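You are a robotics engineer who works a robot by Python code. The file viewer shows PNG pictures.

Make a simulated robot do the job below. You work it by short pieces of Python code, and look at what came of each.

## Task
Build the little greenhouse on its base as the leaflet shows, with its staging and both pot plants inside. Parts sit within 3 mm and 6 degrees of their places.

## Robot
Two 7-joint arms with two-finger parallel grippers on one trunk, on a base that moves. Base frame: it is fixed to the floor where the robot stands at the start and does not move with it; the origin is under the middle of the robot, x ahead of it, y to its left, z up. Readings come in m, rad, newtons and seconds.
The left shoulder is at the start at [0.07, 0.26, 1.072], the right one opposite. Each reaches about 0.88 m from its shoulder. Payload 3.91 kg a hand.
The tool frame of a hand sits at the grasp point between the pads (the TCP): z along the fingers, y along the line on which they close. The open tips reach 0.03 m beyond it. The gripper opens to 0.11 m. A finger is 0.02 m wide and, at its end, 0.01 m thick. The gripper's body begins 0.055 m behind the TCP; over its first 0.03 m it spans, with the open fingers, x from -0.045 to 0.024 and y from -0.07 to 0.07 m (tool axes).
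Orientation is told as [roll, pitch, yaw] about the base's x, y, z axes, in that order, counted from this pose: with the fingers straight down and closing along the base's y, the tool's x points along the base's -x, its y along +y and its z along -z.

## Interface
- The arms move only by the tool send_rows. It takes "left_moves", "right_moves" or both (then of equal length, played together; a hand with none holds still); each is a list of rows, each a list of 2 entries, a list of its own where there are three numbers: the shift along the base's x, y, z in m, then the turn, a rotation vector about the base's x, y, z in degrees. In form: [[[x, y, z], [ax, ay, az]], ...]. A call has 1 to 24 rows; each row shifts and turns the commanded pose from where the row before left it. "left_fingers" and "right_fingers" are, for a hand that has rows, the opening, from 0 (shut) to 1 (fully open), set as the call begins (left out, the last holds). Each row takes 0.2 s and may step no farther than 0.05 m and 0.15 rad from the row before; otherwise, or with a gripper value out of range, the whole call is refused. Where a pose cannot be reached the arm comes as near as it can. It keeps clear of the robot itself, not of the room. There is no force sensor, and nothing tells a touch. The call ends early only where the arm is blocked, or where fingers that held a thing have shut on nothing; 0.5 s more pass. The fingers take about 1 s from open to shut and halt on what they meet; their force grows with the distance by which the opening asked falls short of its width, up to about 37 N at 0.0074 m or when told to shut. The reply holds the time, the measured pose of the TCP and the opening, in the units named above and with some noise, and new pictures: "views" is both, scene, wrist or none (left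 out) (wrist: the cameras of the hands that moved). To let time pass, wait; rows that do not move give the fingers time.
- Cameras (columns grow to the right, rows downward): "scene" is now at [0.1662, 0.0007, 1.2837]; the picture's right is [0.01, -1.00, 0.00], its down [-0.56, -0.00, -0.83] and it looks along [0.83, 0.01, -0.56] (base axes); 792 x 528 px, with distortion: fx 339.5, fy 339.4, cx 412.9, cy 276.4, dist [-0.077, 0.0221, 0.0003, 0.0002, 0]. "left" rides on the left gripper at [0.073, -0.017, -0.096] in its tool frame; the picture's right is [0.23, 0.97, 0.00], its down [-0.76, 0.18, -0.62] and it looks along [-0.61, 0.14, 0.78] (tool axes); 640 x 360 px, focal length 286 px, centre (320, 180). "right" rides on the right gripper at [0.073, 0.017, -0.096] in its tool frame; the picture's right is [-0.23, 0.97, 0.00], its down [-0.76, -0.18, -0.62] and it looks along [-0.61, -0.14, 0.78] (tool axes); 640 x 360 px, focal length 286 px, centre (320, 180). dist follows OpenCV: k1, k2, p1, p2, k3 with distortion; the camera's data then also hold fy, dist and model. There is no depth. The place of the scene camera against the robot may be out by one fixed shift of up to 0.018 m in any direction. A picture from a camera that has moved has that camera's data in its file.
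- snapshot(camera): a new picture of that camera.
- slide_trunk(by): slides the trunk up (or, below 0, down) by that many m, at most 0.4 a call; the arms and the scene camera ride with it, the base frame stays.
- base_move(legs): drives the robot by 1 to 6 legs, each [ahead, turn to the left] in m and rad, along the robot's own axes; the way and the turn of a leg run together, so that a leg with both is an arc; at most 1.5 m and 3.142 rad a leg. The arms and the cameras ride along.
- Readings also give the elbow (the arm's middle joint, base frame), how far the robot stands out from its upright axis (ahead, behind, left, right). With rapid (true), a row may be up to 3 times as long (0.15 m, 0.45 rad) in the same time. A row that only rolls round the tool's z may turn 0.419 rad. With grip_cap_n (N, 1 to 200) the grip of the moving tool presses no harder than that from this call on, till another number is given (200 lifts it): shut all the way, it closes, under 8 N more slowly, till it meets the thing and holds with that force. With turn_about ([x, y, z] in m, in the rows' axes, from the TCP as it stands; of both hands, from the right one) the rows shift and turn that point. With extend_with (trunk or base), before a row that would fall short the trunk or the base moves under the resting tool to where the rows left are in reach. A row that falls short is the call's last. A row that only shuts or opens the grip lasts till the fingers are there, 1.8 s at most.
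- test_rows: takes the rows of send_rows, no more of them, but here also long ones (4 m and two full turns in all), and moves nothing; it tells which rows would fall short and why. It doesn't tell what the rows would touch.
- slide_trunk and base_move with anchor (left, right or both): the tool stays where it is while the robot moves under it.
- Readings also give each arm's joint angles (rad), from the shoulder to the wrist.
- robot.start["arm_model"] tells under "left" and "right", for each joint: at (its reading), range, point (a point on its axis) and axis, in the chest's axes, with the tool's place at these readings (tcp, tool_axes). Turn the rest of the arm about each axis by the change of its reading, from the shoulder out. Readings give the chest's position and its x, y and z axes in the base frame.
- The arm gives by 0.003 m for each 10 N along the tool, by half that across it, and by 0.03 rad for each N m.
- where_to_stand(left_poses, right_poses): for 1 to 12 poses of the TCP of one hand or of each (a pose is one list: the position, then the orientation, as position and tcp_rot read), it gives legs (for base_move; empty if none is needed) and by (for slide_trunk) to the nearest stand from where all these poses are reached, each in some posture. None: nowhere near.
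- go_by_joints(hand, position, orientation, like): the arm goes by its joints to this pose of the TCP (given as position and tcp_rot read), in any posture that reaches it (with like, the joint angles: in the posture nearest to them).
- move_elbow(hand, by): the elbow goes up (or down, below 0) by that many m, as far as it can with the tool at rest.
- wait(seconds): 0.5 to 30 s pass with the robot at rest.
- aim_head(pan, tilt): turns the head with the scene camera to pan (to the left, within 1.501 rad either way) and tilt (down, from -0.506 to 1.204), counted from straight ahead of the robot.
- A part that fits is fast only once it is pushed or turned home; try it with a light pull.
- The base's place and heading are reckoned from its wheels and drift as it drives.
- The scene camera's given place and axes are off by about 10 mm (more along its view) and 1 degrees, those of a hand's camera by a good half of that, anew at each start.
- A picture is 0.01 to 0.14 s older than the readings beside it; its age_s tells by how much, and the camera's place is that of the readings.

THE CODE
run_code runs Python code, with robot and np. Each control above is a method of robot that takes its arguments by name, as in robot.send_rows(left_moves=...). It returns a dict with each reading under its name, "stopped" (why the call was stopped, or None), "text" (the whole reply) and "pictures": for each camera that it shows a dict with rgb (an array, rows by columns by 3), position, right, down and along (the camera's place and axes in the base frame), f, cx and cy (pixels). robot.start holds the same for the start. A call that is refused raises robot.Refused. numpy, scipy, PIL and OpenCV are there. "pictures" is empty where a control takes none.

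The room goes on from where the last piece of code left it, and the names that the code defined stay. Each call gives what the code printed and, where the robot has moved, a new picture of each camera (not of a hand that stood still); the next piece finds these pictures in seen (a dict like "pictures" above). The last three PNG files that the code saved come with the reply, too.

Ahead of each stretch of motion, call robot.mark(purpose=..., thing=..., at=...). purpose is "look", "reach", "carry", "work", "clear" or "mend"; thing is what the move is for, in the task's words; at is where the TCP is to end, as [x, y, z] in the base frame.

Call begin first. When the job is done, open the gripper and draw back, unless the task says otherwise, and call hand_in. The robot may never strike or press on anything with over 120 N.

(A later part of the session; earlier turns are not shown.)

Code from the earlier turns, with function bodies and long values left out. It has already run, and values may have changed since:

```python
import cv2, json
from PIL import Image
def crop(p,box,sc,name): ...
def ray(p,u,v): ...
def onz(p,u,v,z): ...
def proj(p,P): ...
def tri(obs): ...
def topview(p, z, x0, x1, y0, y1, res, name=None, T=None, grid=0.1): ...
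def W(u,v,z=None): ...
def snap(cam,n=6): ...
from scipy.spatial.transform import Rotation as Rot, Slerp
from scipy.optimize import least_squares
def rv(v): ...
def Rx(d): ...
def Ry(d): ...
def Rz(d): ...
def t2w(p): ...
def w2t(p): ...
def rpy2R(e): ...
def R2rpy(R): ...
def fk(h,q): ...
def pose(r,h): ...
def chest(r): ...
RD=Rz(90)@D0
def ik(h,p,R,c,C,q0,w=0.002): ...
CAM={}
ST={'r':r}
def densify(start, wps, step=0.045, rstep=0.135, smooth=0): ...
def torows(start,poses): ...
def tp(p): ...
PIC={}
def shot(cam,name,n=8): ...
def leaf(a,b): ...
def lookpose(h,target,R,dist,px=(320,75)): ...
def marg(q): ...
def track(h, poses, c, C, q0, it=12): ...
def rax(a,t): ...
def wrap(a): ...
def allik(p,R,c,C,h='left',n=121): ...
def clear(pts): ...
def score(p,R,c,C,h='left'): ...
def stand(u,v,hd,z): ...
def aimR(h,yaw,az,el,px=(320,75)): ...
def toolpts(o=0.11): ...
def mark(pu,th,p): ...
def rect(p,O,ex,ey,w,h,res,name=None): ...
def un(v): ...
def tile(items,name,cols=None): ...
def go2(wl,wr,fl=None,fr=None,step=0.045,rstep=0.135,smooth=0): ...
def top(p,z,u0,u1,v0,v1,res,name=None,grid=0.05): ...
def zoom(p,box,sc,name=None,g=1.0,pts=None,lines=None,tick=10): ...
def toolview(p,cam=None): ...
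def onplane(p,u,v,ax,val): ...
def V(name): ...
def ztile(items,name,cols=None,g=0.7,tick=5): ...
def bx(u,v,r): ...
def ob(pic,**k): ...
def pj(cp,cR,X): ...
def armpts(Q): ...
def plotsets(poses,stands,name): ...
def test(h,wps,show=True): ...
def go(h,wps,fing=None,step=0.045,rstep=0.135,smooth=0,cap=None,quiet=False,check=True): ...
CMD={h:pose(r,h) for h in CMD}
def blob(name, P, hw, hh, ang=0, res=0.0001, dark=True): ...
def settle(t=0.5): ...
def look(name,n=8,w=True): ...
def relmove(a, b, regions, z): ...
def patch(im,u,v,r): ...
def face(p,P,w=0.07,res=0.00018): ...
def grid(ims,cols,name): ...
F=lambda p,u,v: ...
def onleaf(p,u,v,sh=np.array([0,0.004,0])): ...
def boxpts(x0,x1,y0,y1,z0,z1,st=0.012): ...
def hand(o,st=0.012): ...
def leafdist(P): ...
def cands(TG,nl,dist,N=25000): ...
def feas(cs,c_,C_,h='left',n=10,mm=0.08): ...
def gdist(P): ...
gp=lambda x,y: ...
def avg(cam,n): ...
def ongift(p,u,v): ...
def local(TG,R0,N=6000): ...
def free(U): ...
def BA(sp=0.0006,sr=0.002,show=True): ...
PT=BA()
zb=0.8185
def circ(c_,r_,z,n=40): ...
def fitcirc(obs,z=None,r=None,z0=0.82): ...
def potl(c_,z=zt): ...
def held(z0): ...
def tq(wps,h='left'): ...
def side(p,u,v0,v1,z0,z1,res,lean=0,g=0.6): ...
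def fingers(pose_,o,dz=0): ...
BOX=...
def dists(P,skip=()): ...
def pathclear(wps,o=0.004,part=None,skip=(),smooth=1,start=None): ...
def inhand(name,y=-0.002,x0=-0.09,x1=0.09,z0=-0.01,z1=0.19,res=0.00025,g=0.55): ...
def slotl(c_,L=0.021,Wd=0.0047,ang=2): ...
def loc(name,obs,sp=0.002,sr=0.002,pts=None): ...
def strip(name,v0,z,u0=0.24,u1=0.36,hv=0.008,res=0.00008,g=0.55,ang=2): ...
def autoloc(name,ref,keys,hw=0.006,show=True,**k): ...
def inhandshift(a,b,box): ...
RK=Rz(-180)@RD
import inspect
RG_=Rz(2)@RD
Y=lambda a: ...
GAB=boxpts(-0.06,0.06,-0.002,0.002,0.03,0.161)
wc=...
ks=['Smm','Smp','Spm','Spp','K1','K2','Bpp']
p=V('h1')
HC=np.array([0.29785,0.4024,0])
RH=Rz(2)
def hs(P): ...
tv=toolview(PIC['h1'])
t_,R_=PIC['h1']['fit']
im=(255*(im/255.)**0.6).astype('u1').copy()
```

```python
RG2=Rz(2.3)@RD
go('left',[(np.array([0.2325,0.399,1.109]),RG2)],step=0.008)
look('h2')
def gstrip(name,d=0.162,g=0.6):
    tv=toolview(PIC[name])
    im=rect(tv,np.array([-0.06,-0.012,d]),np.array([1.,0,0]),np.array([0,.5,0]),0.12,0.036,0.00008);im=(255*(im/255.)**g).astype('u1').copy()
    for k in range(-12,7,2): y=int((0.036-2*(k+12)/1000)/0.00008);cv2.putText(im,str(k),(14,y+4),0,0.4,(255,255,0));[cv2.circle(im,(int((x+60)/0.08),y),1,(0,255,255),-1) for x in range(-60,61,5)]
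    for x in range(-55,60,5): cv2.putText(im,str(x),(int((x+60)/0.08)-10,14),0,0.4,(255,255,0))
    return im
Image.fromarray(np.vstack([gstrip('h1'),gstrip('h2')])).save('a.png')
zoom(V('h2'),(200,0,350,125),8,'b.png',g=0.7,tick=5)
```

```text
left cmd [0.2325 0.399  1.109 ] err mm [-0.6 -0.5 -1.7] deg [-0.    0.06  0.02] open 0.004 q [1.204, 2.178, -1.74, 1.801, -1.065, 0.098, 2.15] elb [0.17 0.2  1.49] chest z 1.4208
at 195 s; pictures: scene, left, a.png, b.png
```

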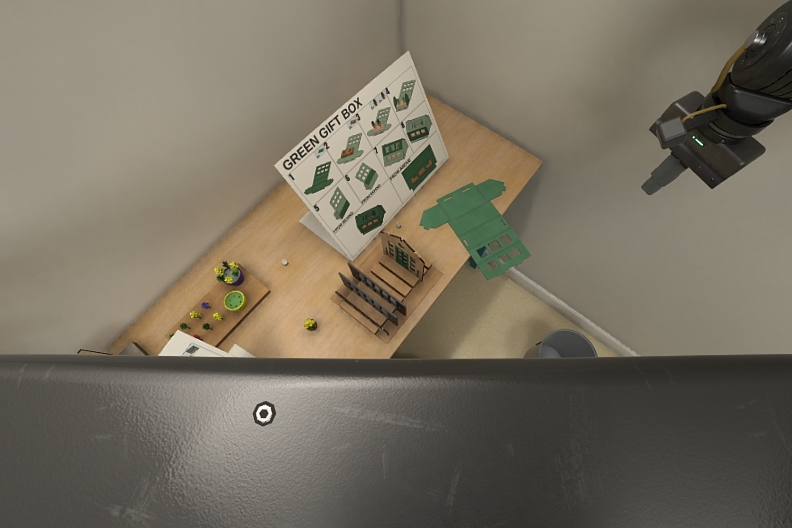

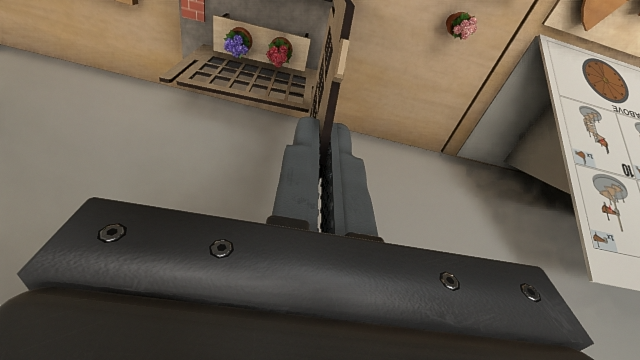

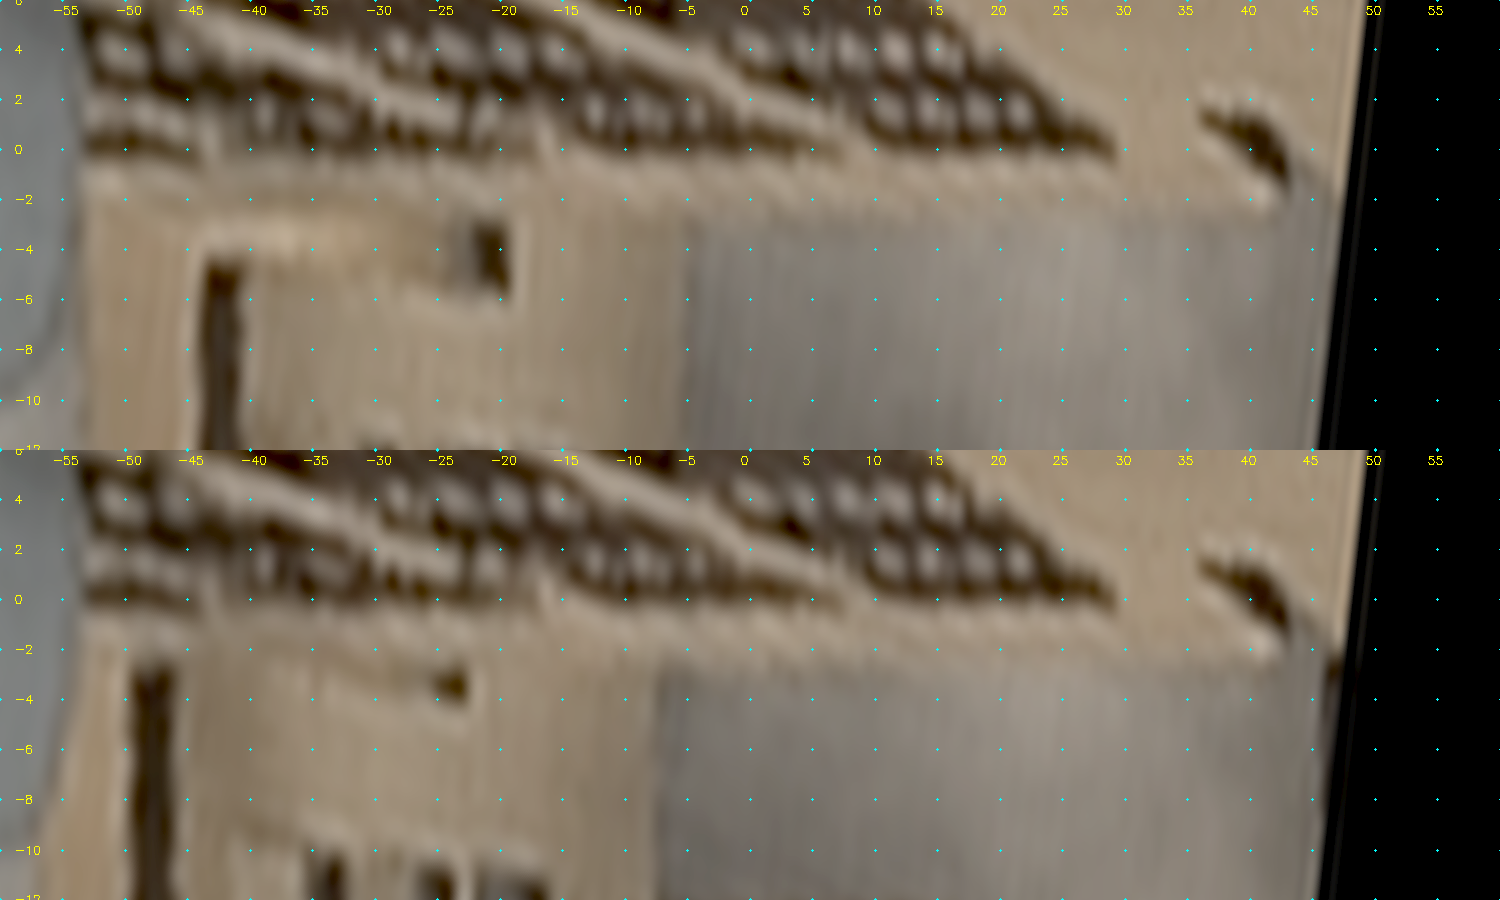

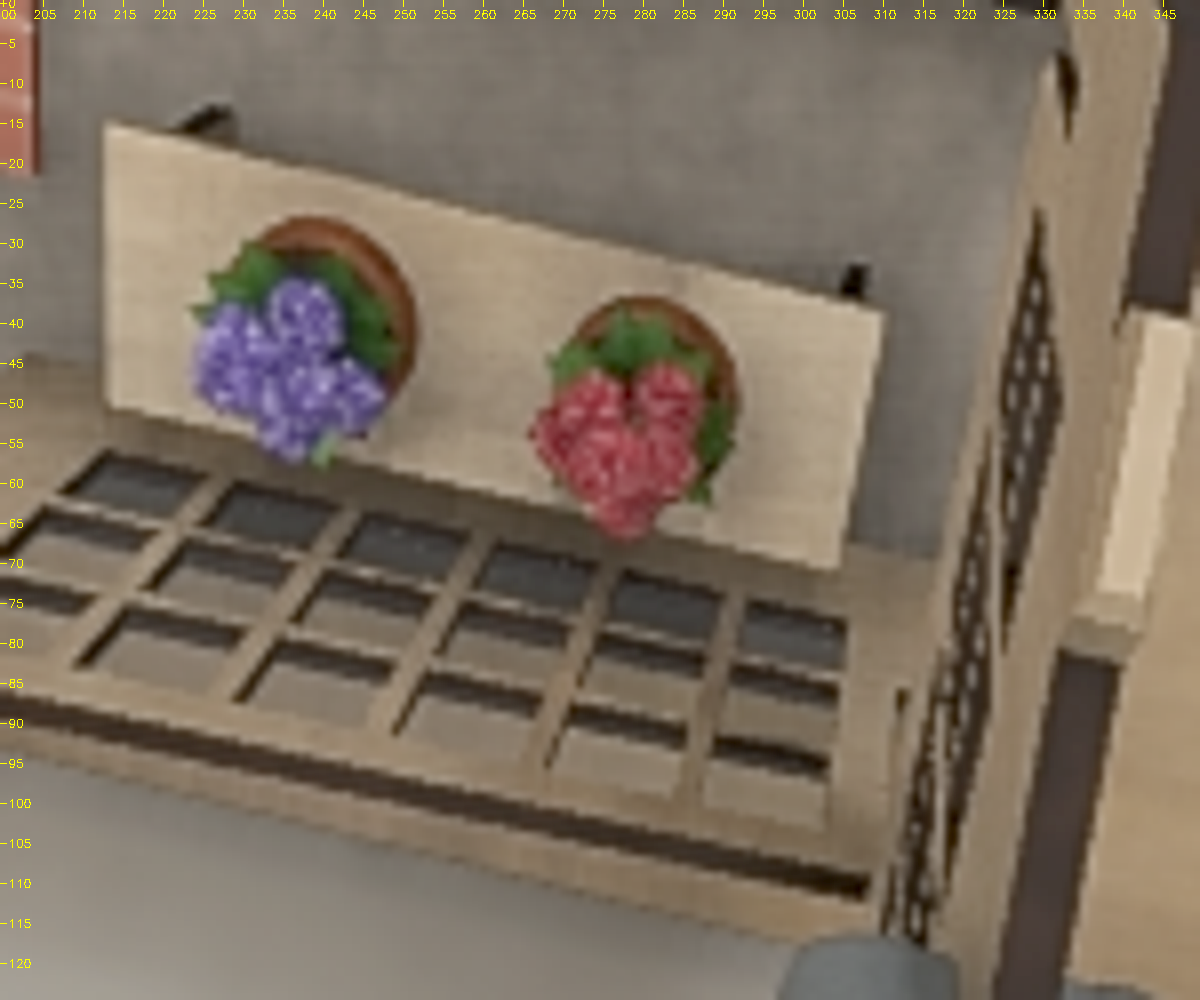

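```python
T_=np.array([0.2324,0.399])
go('left',[(np.r_[T_,1.097],RG2)],step=0.003)
look('h3')
print(pose(ST['r'],'left')[0]-CMD['left'][0])
Image.fromarray(np.vstack([gstrip('h2'),gstrip('h3')])).save('a.png')
zoom(V('h3'),(200,0,350,125),8,'b.png',g=0.7,tick=5)
```

```text
left cmd [0.2324 0.399  1.097 ] err mm [ 2.1 -0.3 -1.2] deg [ 0.   -0.06 -0.04] open 0.004 q [1.246, 2.162, -1.792, 1.792, -1.052, 0.073, 2.149] elb [0.17 0.2  1.48] chest z 1.4229
[ 0.0019 -0.0006 -0.001 ]
at 197 s; pictures: scene, left, a.png, b.png
```

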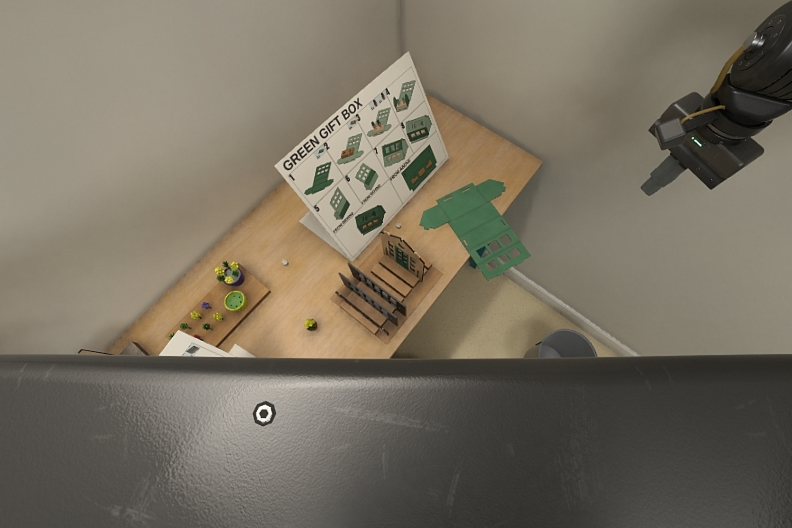

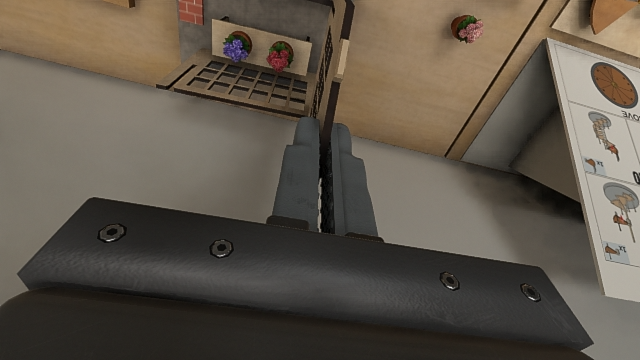

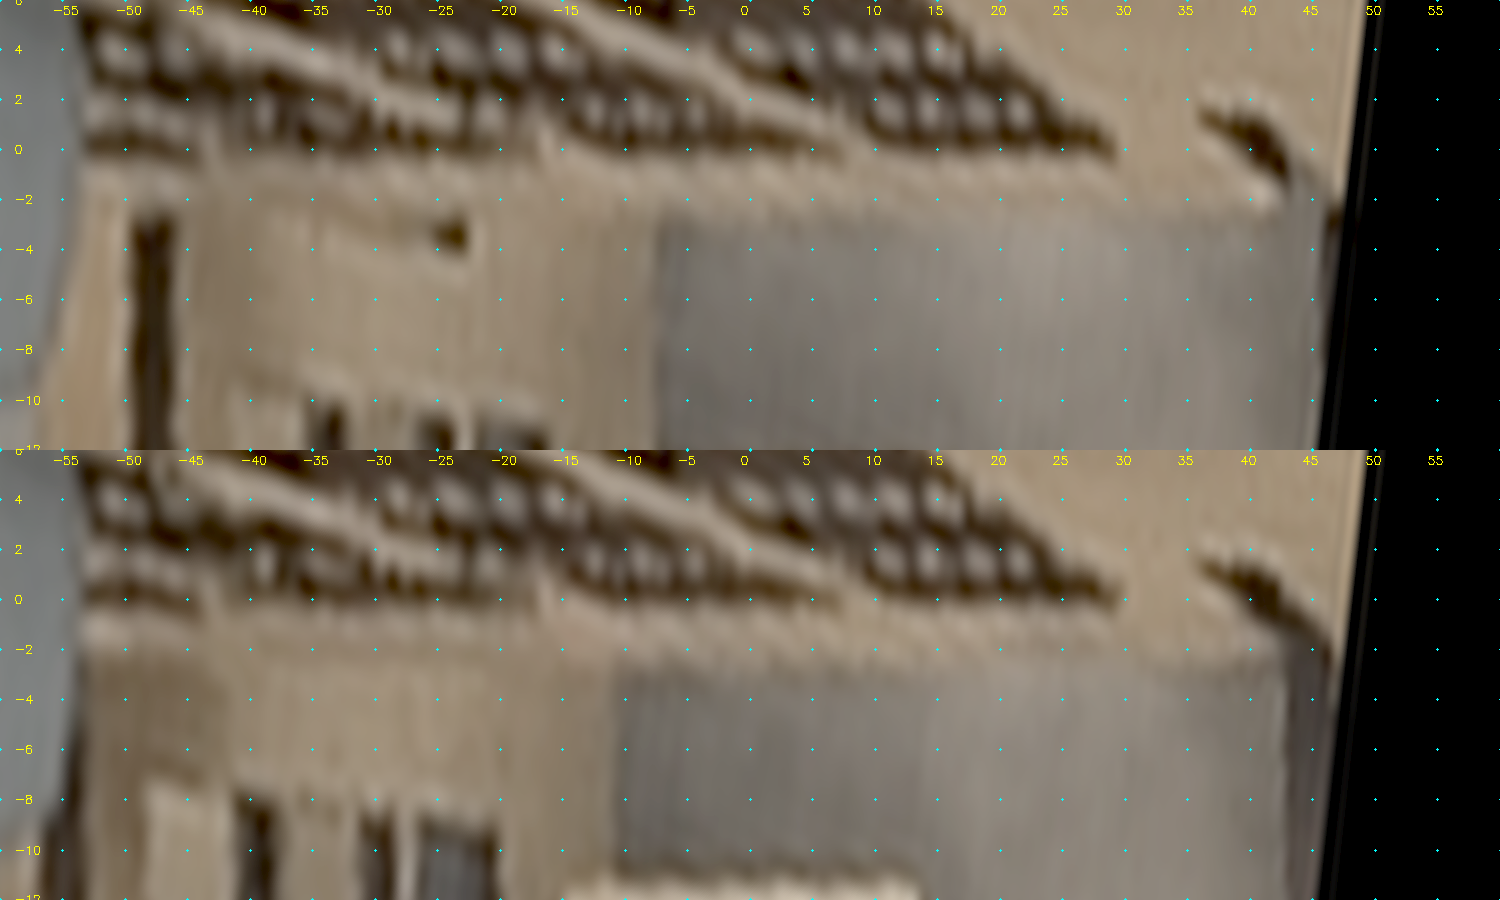

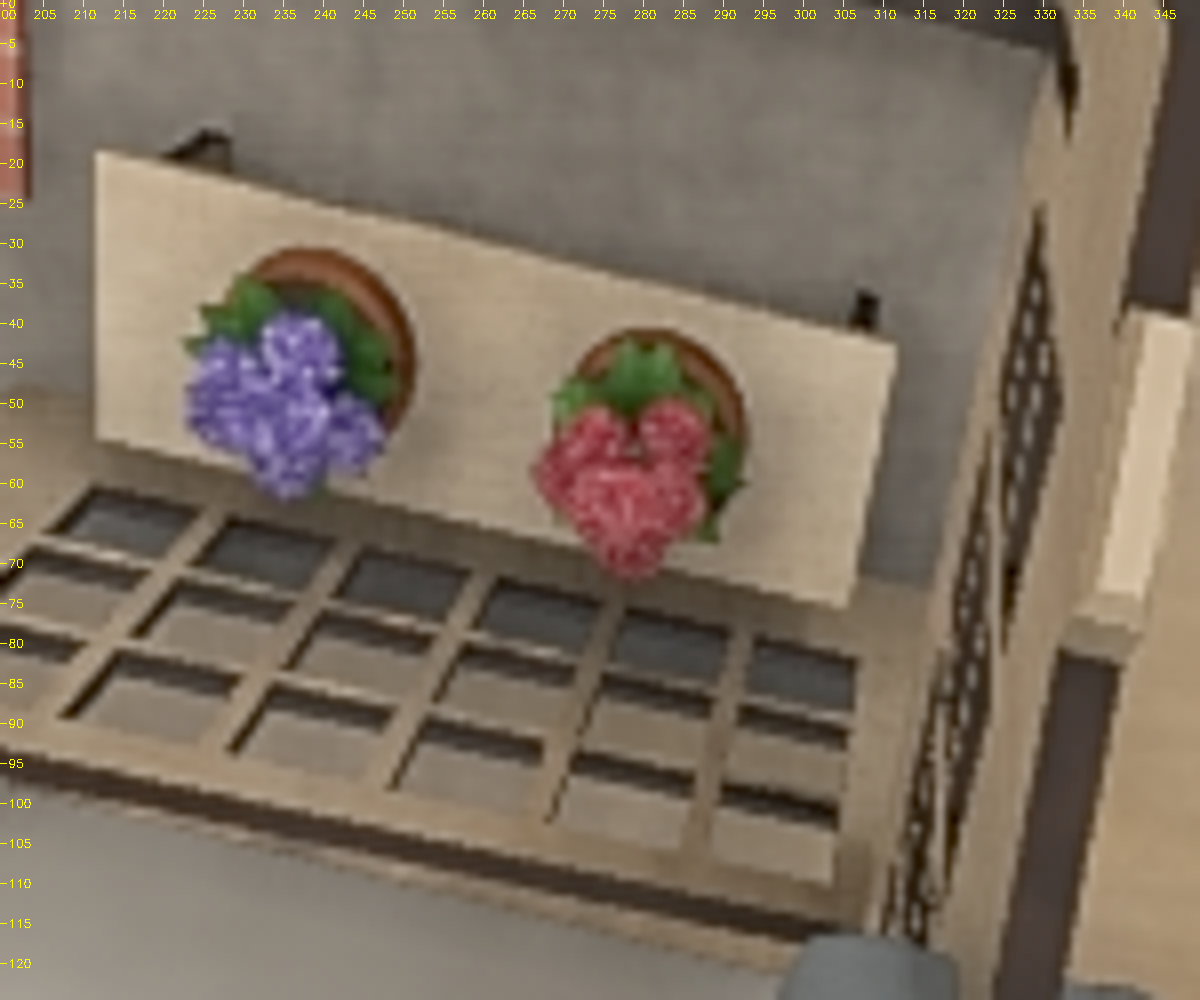

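```python
from scipy.ndimage import map_coordinates,gaussian_filter,gaussian_filter1d
def edgepts(p,A,B,pol,n=10,rad=5,f0=0.05,f1=0.95,ch=None,thr=4):
    # pol: 3D point on the brighter side
    im=p['rgb'].astype(float);im=im.mean(2) if ch is None else im@np.array(ch,float)
    X=A+np.linspace(f0,f1,n)[:,None]*(B-A);U=proj(p,X);T=proj(p,X+1e-3*un(B-A))-U;T/=np.linalg.norm(T,axis=1)[:,None];N=np.c_[-T[:,1],T[:,0]]
    s=np.sign(((proj(p,X+1e-3*np.array(pol))-U)*N).sum(1));N*=s[:,None];out=[]
    ds=np.arange(-rad-2,rad+2.01,0.1)
    for x,u,t,nn in zip(X,U,T,N):
        if not(3<u[0]<636 and 3<u[1]<356): continue
        P=u+ds[:,None,None]*nn+np.arange(-2,2.1,1)[None,:,None]*t
        pr=map_coordinates(im,[P[...,1],P[...,0]],order=1,mode='nearest').mean(1);g=gaussian_filter1d(pr,6,order=1)*10
        g[:20]=0;g[-20:]=0;k=g.argmax()
        if g[k]>thr and 20<k<len(g)-21: out.append((x,u+ds[k]*nn,nn))
    return out
def eloc(name,edges,sp=0.003,sr=0.002,init=None,show=True,rads=(6,3,2)):
    cp,cR=CAM['left'];t_=PIC[name]['cmd'][0];R_=PIC[name]['cmd'][1];x=np.zeros(6)
    x[:3]=(PIC[name]['tool'][0]-t_)*0.7 if init is None else init
    r0=0.7*Rot.from_matrix(PIC[name]['tool'][1]@R_.T).as_rotvec()
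    for rad in rads:
        PIC[name]['fit']=(t_+x[:3],rv(x[3:])@R_);p=V(name)
        E=[e for ed in edges for e in edgepts(p,*ed[:3],rad=rad,**(ed[3] if len(ed)>3 else {}))]
        X=np.array([e[0] for e in E]);U=np.array([e[1] for e in E]);N=np.array([e[2] for e in E])
        def f(x): R2=rv(x[3:])@R_;return np.r_[((pj(t_+x[:3]+R2@cp,R2@cR,X)-U)*N).sum(1)/0.6,x[:3]/sp,(x[3:]-r0)/sr]
        so=least_squares(f,x,x_scale=0.001,loss='soft_l1',f_scale=1);x=so.x
    PIC[name]['fit']=(t_+x[:3],rv(x[3:])@R_)
    if show: print(name,'off mm',(x[:3]*1000).round(2),'deg',np.degrees(x[3:]).round(2),'n',len(E),'med res',np.median(np.abs(so.fun[:-6]*0.6)).round(2))
    return x
STG=[(PT['Smm'],PT['Spm'],[0,1,0],dict(n=10,f0=0.12,f1=0.8)),(PT['Smm'],PT['Smp'],[1,0,0],dict(n=8,f0=0.15,f1=0.85)),(PT['Spm'],PT['Spp'],[-1,0,0],dict(n=8,f0=0.15,f1=0.75)),(PT['Smp'],PT['Spp'],[0,-1,0],dict(n=3,f0=0.04,f1=0.14)),(PT['Smp'],PT['Spp'],[0,-1,0],dict(n=2,f0=0.5,f1=0.56)),(PT['Smp'],PT['Spp'],[0,-1,0],dict(n=2,f0=0.93,f1=0.96))]
for k in ['h1','h2','h3']:
    eloc(k,STG);t_,R_=PIC[k]['fit'];print('   reading',((PIC[k]['tool'][0]-PIC[k]['cmd'][0])*1000).round(1),'tcp',hs(t_),'slots',hs(t_+R_@[0.0462,-0.0002,0.162]),hs(t_+R_@[-0.0498,-0.0002,0.162]))
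```

```text
h1 off mm [-1.23  0.38 -4.83] deg [-0.08 -0.06 -0.21] n 33 med res 0.1
   reading [-2.7 -1.1 -2.4] tcp [ -67.15   -0.68 1120.17] slots [-66.96 -47.11 958.24] [-66.6   48.89 958.1 ]
h2 off mm [ 0.45  0.85 -3.1 ] deg [ 0.   -0.03 -0.06] n 33 med res 0.09
   reading [-0.2 -0.3 -1.9] tcp [ -64.95   -0.28 1105.9 ] slots [-64.47 -46.48 943.9 ] [-64.87  49.52 943.9 ]
h3 off mm [ 2.93  0.09 -3.24] deg [-0.   -0.04 -0.06] n 33 med res 0.01
   reading [ 1.9 -0.6 -1. ] tcp [ -62.6    -1.13 1093.76] slots [-62.09 -47.34 931.76] [-62.5   48.66 931.75]
at 197 s; pictures: none, as the robot has not moved
```

```python
def wallview(name,s=0.0458,res=0.00012,g=0.7,z0=0.81,z1=0.95):
    im=rect(V(name),HC+RH@[-0.085,s,0]+[0,0,z0],RH@[1.,0,0],np.array([0,0,1.]),0.175,z1-z0,res);im=(255*(im/255.)**g).astype('u1').copy()
    for z in np.arange(z0+0.01,z1,0.01):
        y=int((z1-z)/res);cv2.putText(im,'%.2f'%z,(2,y+4),0,0.4,(255,255,0))
        for x in range(-80,90,10): cv2.circle(im,(int((x+85)/1000/res),y),1,(0,255,255),-1)
    for x in range(-80,90,10): cv2.putText(im,str(x),(int((x+85)/1000/res)-10,14),0,0.4,(255,255,0))
    return im
Image.fromarray(np.vstack([wallview('h2',z0=0.865),wallview('h3',z0=0.865)])).save('a.png')
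```

```text
at 197 s; pictures: a.png
```

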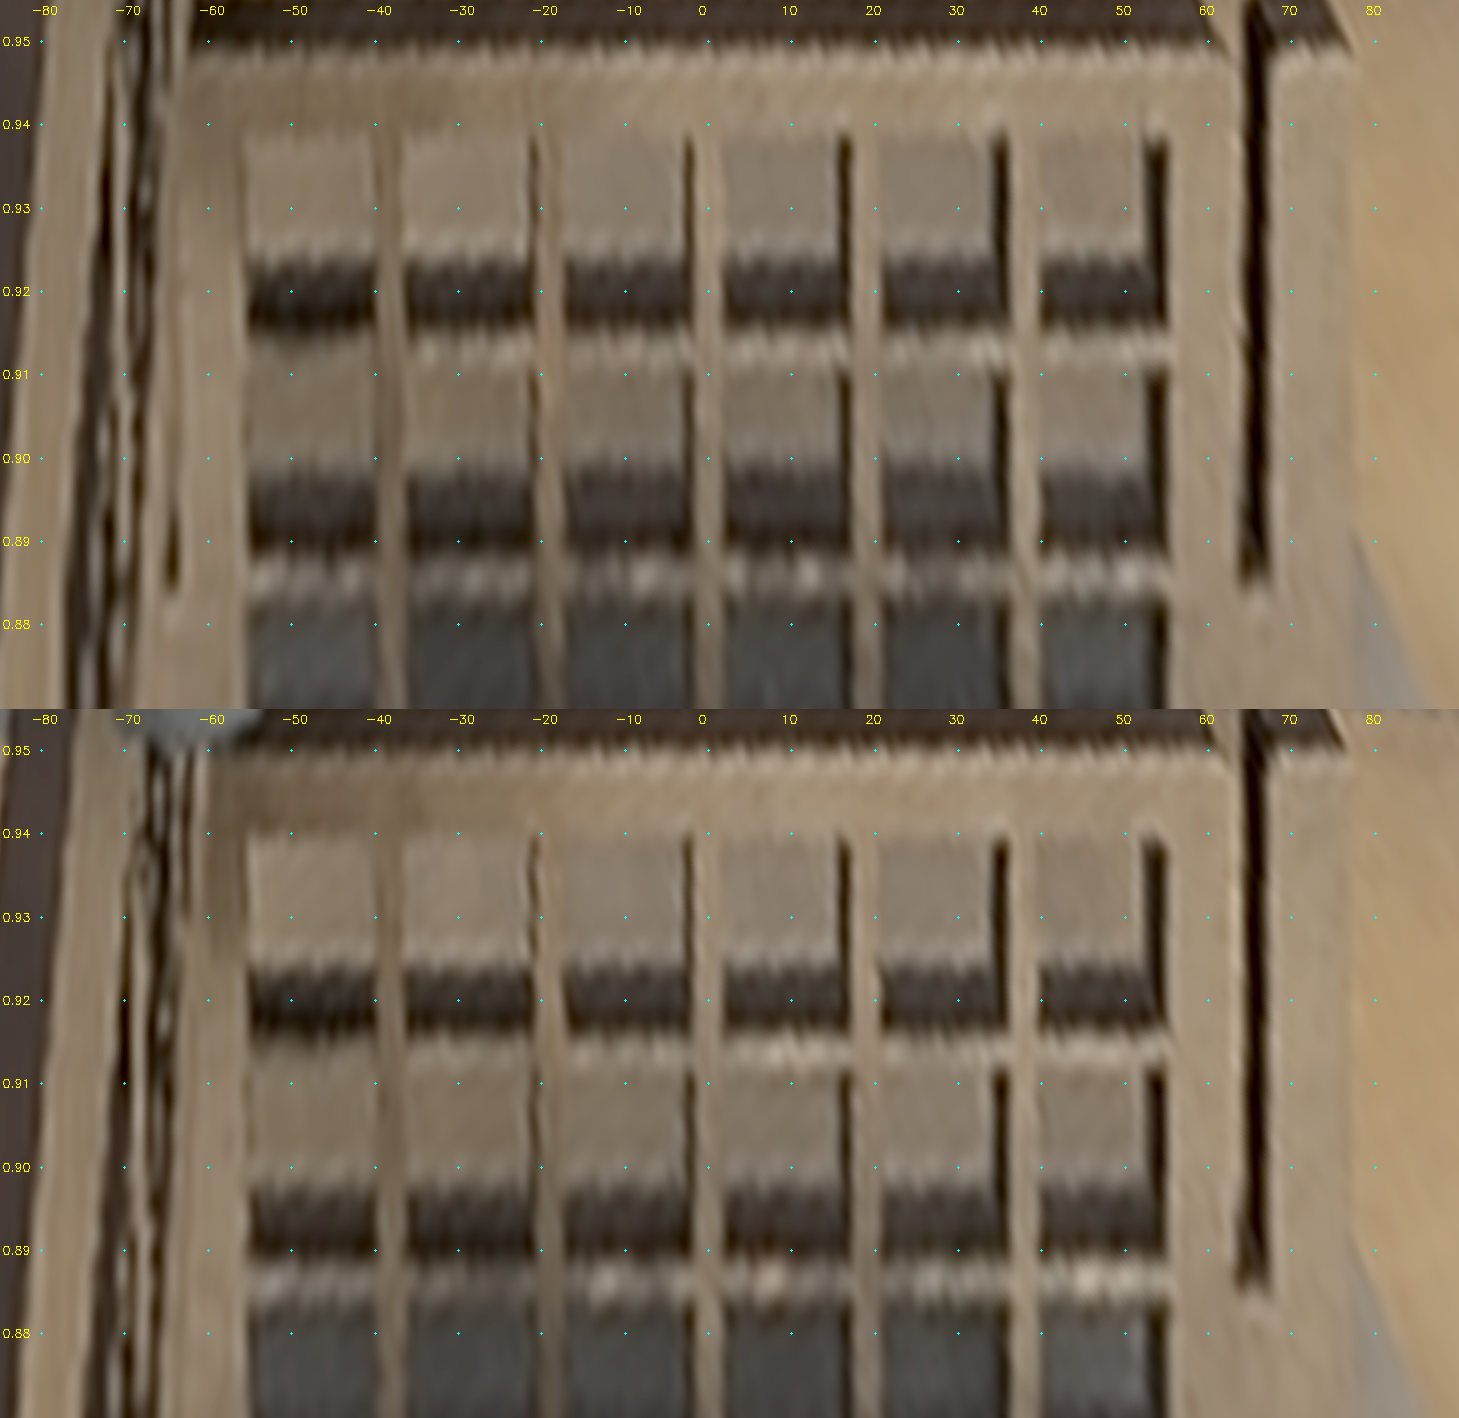

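```python
T_=np.array([0.2294,0.3985])
go('left',[(np.r_[T_,1.050],RG2)],step=0.008)
def rep(k,d=0.102,xs=(0.0462,-0.0498),y=-0.0001):
    eloc(k,STG);t_,R_=PIC[k]['fit'];print('   reading',((PIC[k]['tool'][0]-PIC[k]['cmd'][0])*1000).round(1),'tcp',hs(t_),'slots',hs(t_+R_@[xs[0],y,d]),hs(t_+R_@[xs[1],y,d]))
look('h4');rep('h4')
Image.fromarray(np.vstack([gstrip('h4',0.107),gstrip('h4')])).save('a.png')
zoom(V('h4'),(300,0,360,50),16,'b.png',g=0.6,tick=5)
```

```text
left cmd [0.2294 0.3985 1.05  ] err mm [-0.  -0.1 -0.4] deg [ 0.   -0.06 -0.04] open 0.004 q [1.311, 2.107, -1.979, 1.726, -0.929, 0.042, 2.124] elb [0.17 0.21 1.45] chest z 1.4229
h4 off mm [ 2.19  0.3  -2.75] deg [-0.01 -0.04 -0.05] n 33 med res 0.1
   reading [ 0.1 -0.4 -0.2] tcp [ -66.34   -1.29 1047.25] slots [-65.97 -47.51 945.25] [-66.39  48.49 945.24]
at 199 s; pictures: scene, left, a.png, b.png
```

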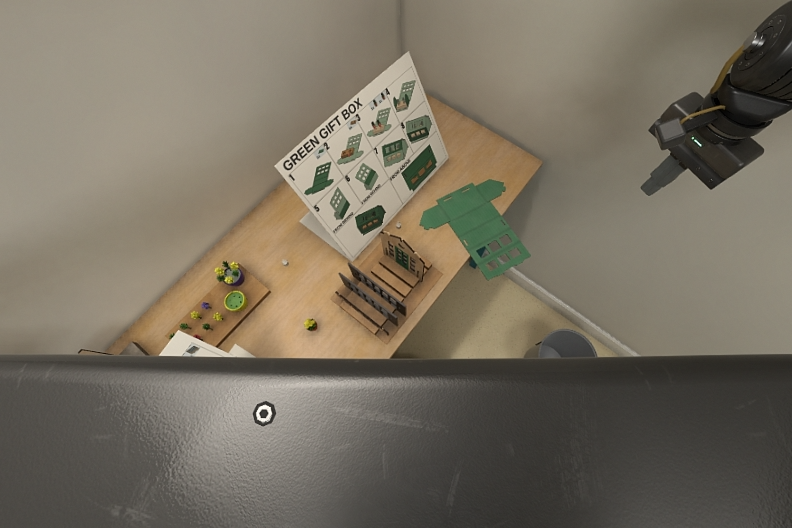

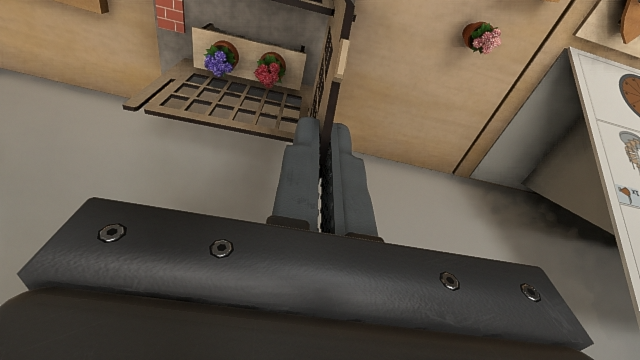

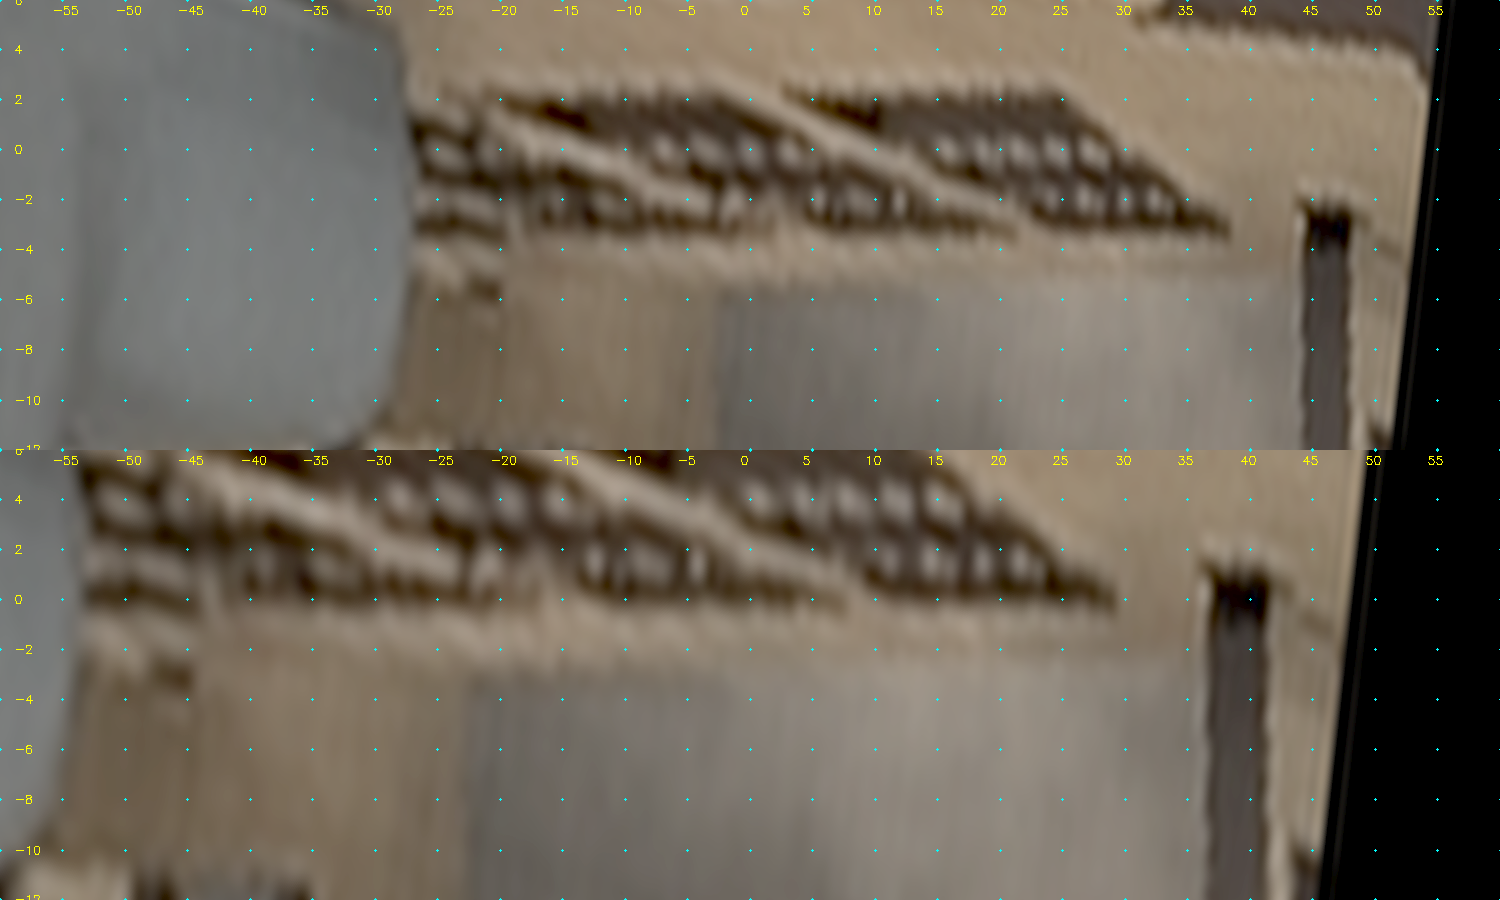

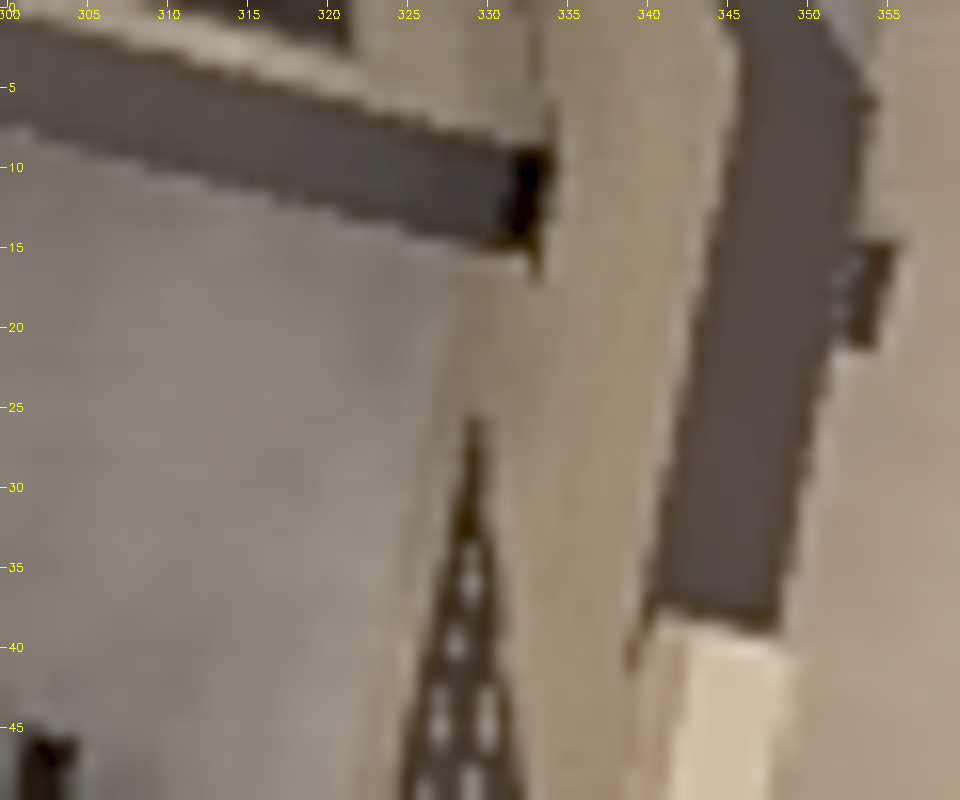

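```python
T_=np.array([0.2295,0.3984])
go('left',[(np.r_[T_,1.030],RG2)],step=0.004)
shot('left','h5',4);rep('h5')
t_=PIC['h5']['fit'][0]
if t_[2]-1.030<-0.001 and abs(hs(t_)[0]+66.2)<1.2:
    go('left',[(np.r_[T_,0.99],RG2)],step=0.007)
    shot('left','h6',4);rep('h6')
```

```text
left cmd [0.2295 0.3984 1.03  ] err mm [ 1.2 -1.9 -2.6] deg [-0.    0.06 -0.04] open 0.004 q [1.344, 2.08, -2.065, 1.703, -0.871, 0.028, 2.122] elb [0.17 0.22 1.44] chest z 1.4228
h5 off mm [ 2.47 -1.22 -2.95] deg [-0.02  0.04 -0.05] n 33 med res 0.11
   reading [ 1.2 -1.9 -2.6] tcp [ -66.02   -2.91 1027.05] slots [-65.79 -49.15 925.06] [-66.21  46.85 925.03]
left cmd [0.2295 0.3984 0.99  ] err mm [ 0.2 -0.4 -1.6] deg [-0.11 -0.06 -0.04] open 0.004 q [1.44, 2.023, -2.246, 1.628, -0.777, 0.019, 2.11] elb [0.18 0.24 1.42] chest z 1.4225
h6 off mm [ 2.47  0.72 -2.67] deg [-0.1  -0.05 -0.03] n 33 med res 0.12
   reading [ 0.2 -0.4 -1.6] tcp [-65.95  -0.98 987.33] slots [-65.55 -47.36 885.41] [-66.01  48.64 885.24]
at 203 s; pictures: scene, left
```

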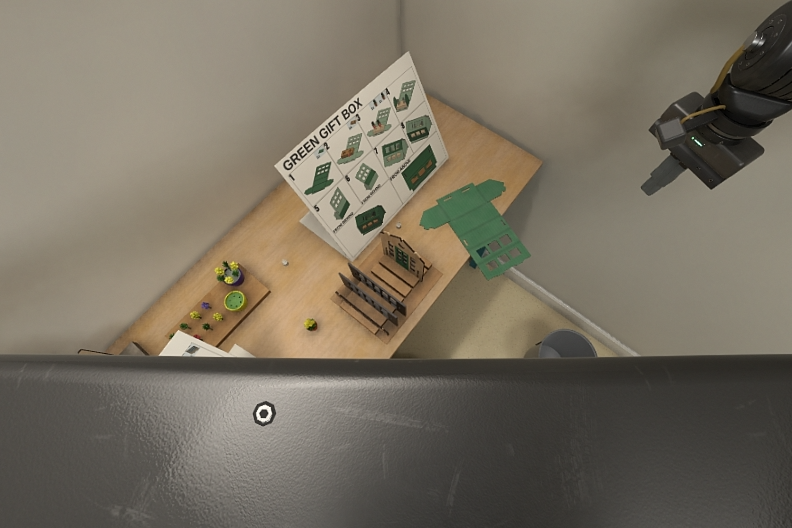

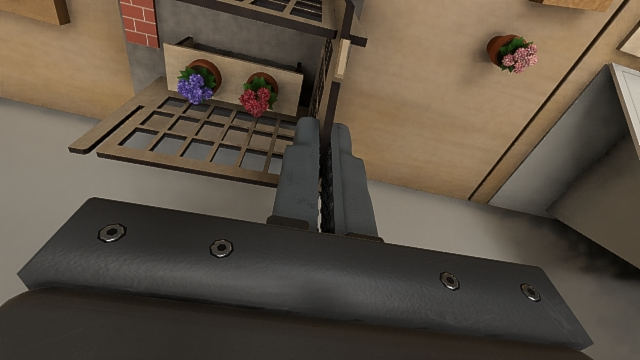

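```python
mark('work','window gable',np.r_[T_,0.978])
go('left',[(np.r_[T_,0.978],RG2)],step=0.004)
shot('left','h7',6);rep('h7')
zoom(V('h7'),(220,0,400,130),7,'b.png',g=0.6,tick=10)
```

```text
left cmd [0.2295 0.3984 0.978 ] err mm [ 1.2 -1.4  4.1] deg [ 0.06  0.   -0.1 ] open 0.0041 q [1.459, 2.009, -2.29, 1.611, -0.75, 0.017, 2.11] elb [0.19 0.24 1.42] chest z 1.4218
h7 off mm [2.78 0.61 2.56] deg [ 0.03  0.   -0.11] n 33 med res 0.11
   reading [ 1.2 -1.4  4.1] tcp [-65.65  -1.1  980.56] slots [-65.4  -47.25 878.53] [-65.72  48.75 878.58]
at 204 s; pictures: scene, left, b.png
```

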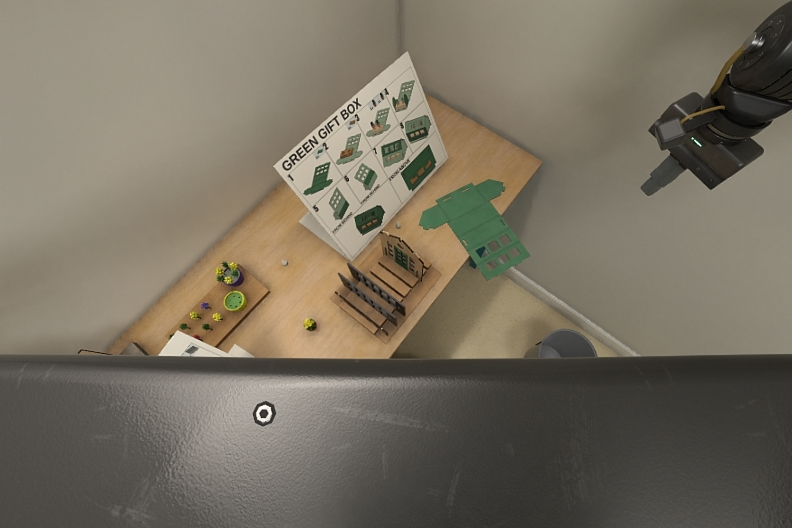

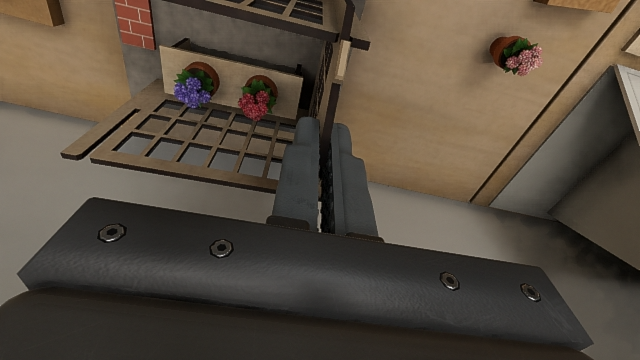

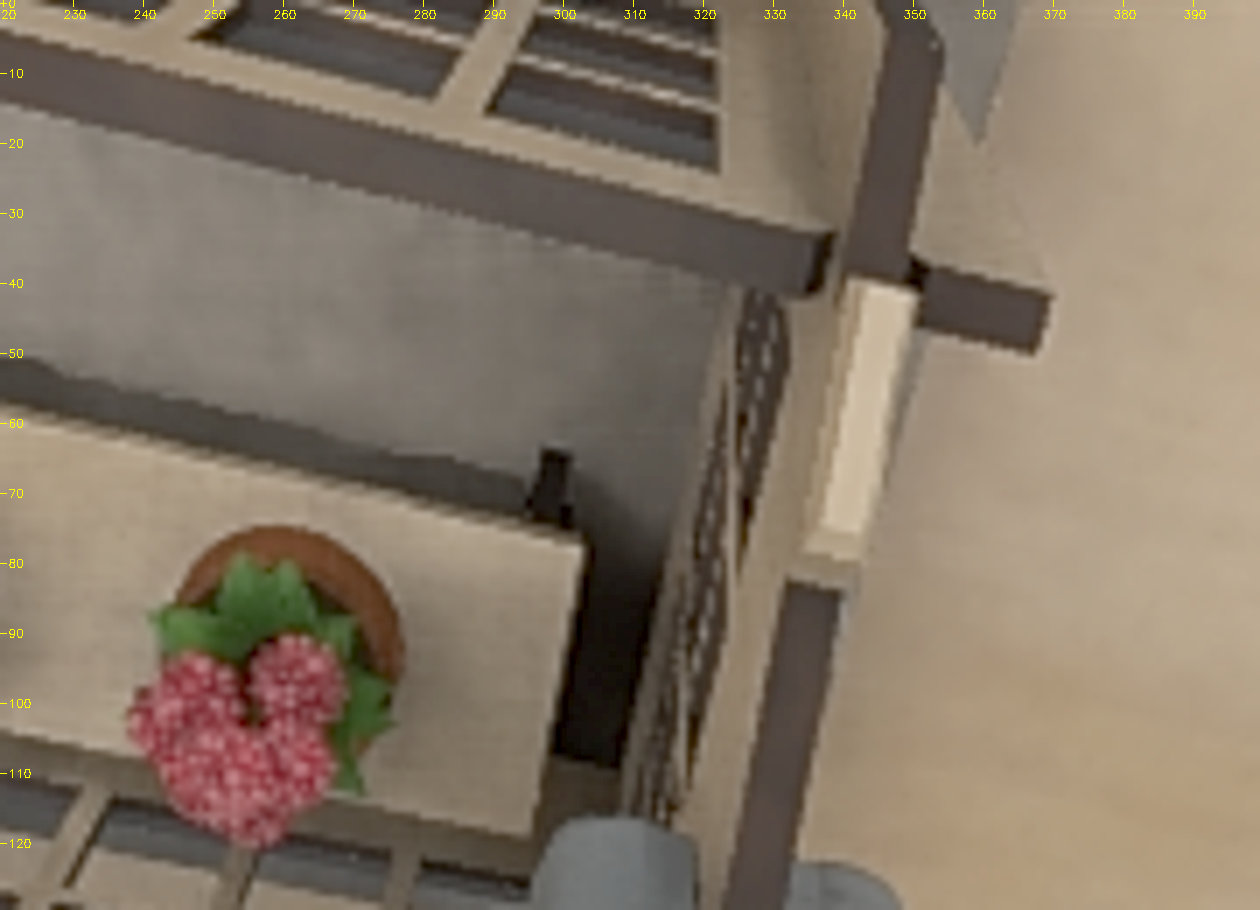

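```python
mark('clear','window gable',np.r_[T_,1.03])
go('left',[(np.r_[T_,0.983],RG2)],fing=0.022)
assert ST['r']['left_opening']>0.018
BOX['hgab2']=(0.228,0.236,0.338,0.462,0.8,0.979)
wb=[(np.r_[T_,1.03],RG2),(np.array([0.27,0.40,1.05]),Y(-4)),(np.array([0.42,0.41,1.06]),Y(-30)),(np.array([0.62,0.40,1.07]),Y(-80)),(np.array([0.75,0.28,1.07]),Y(-125)),(np.array([0.87,0.15,1.055]),Y(-168)),(np.array([0.948,0.098,1.02]),RK)]
pathclear(wb[1:],0.022,start=wb[0])
print([p.round(3) for p,R in densify(CMD['left'],wb,smooth=0)[:3]])
go('left',wb[:1],step=0.025,quiet=True)
mark('reach','door gable',[0.948,0.0988,0.969])
go('left',wb[1:],smooth=1)
look('r12')
zoom(V('r12'),(280,0,380,170),8,'b.png',g=0.55,pts=np.array([PT[k] for k in ['g1t2','g1a']]))
```

```text
left cmd [0.2295 0.3984 0.983 ] err mm [ 1.3 -0.9 -1.9] deg [ 0.06  0.   -0.04] open 0.0219 q [1.456, 2.014, -2.285, 1.621, -0.75, 0.009, 2.114] elb [0.18 0.24 1.42] chest z 1.4218
  clear gab1 22.8 at [0.948 0.098 1.02 ]
  clear hgab2 24.5 at [0.239 0.399 1.034]
  clear wall 45.8 at [0.474 0.407 1.063]
  clear nwall 69.7 at [0.239 0.399 1.034]
[array([0.23 , 0.398, 1.027]), array([0.266, 0.4  , 1.048]), array([0.31 , 0.403, 1.053])]
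left cmd [0.948 0.098 1.02 ] err mm [ 5.  -4.3 -5.5] deg [0.23 0.29 0.  ] open 0.0219 q [1.471, 0.021, -1.948, 1.655, -1.204, -0.129, 0.967] elb [0.82 0.27 1.37] chest z 1.4188
at 212 s; pictures: scene, left, b.png
```

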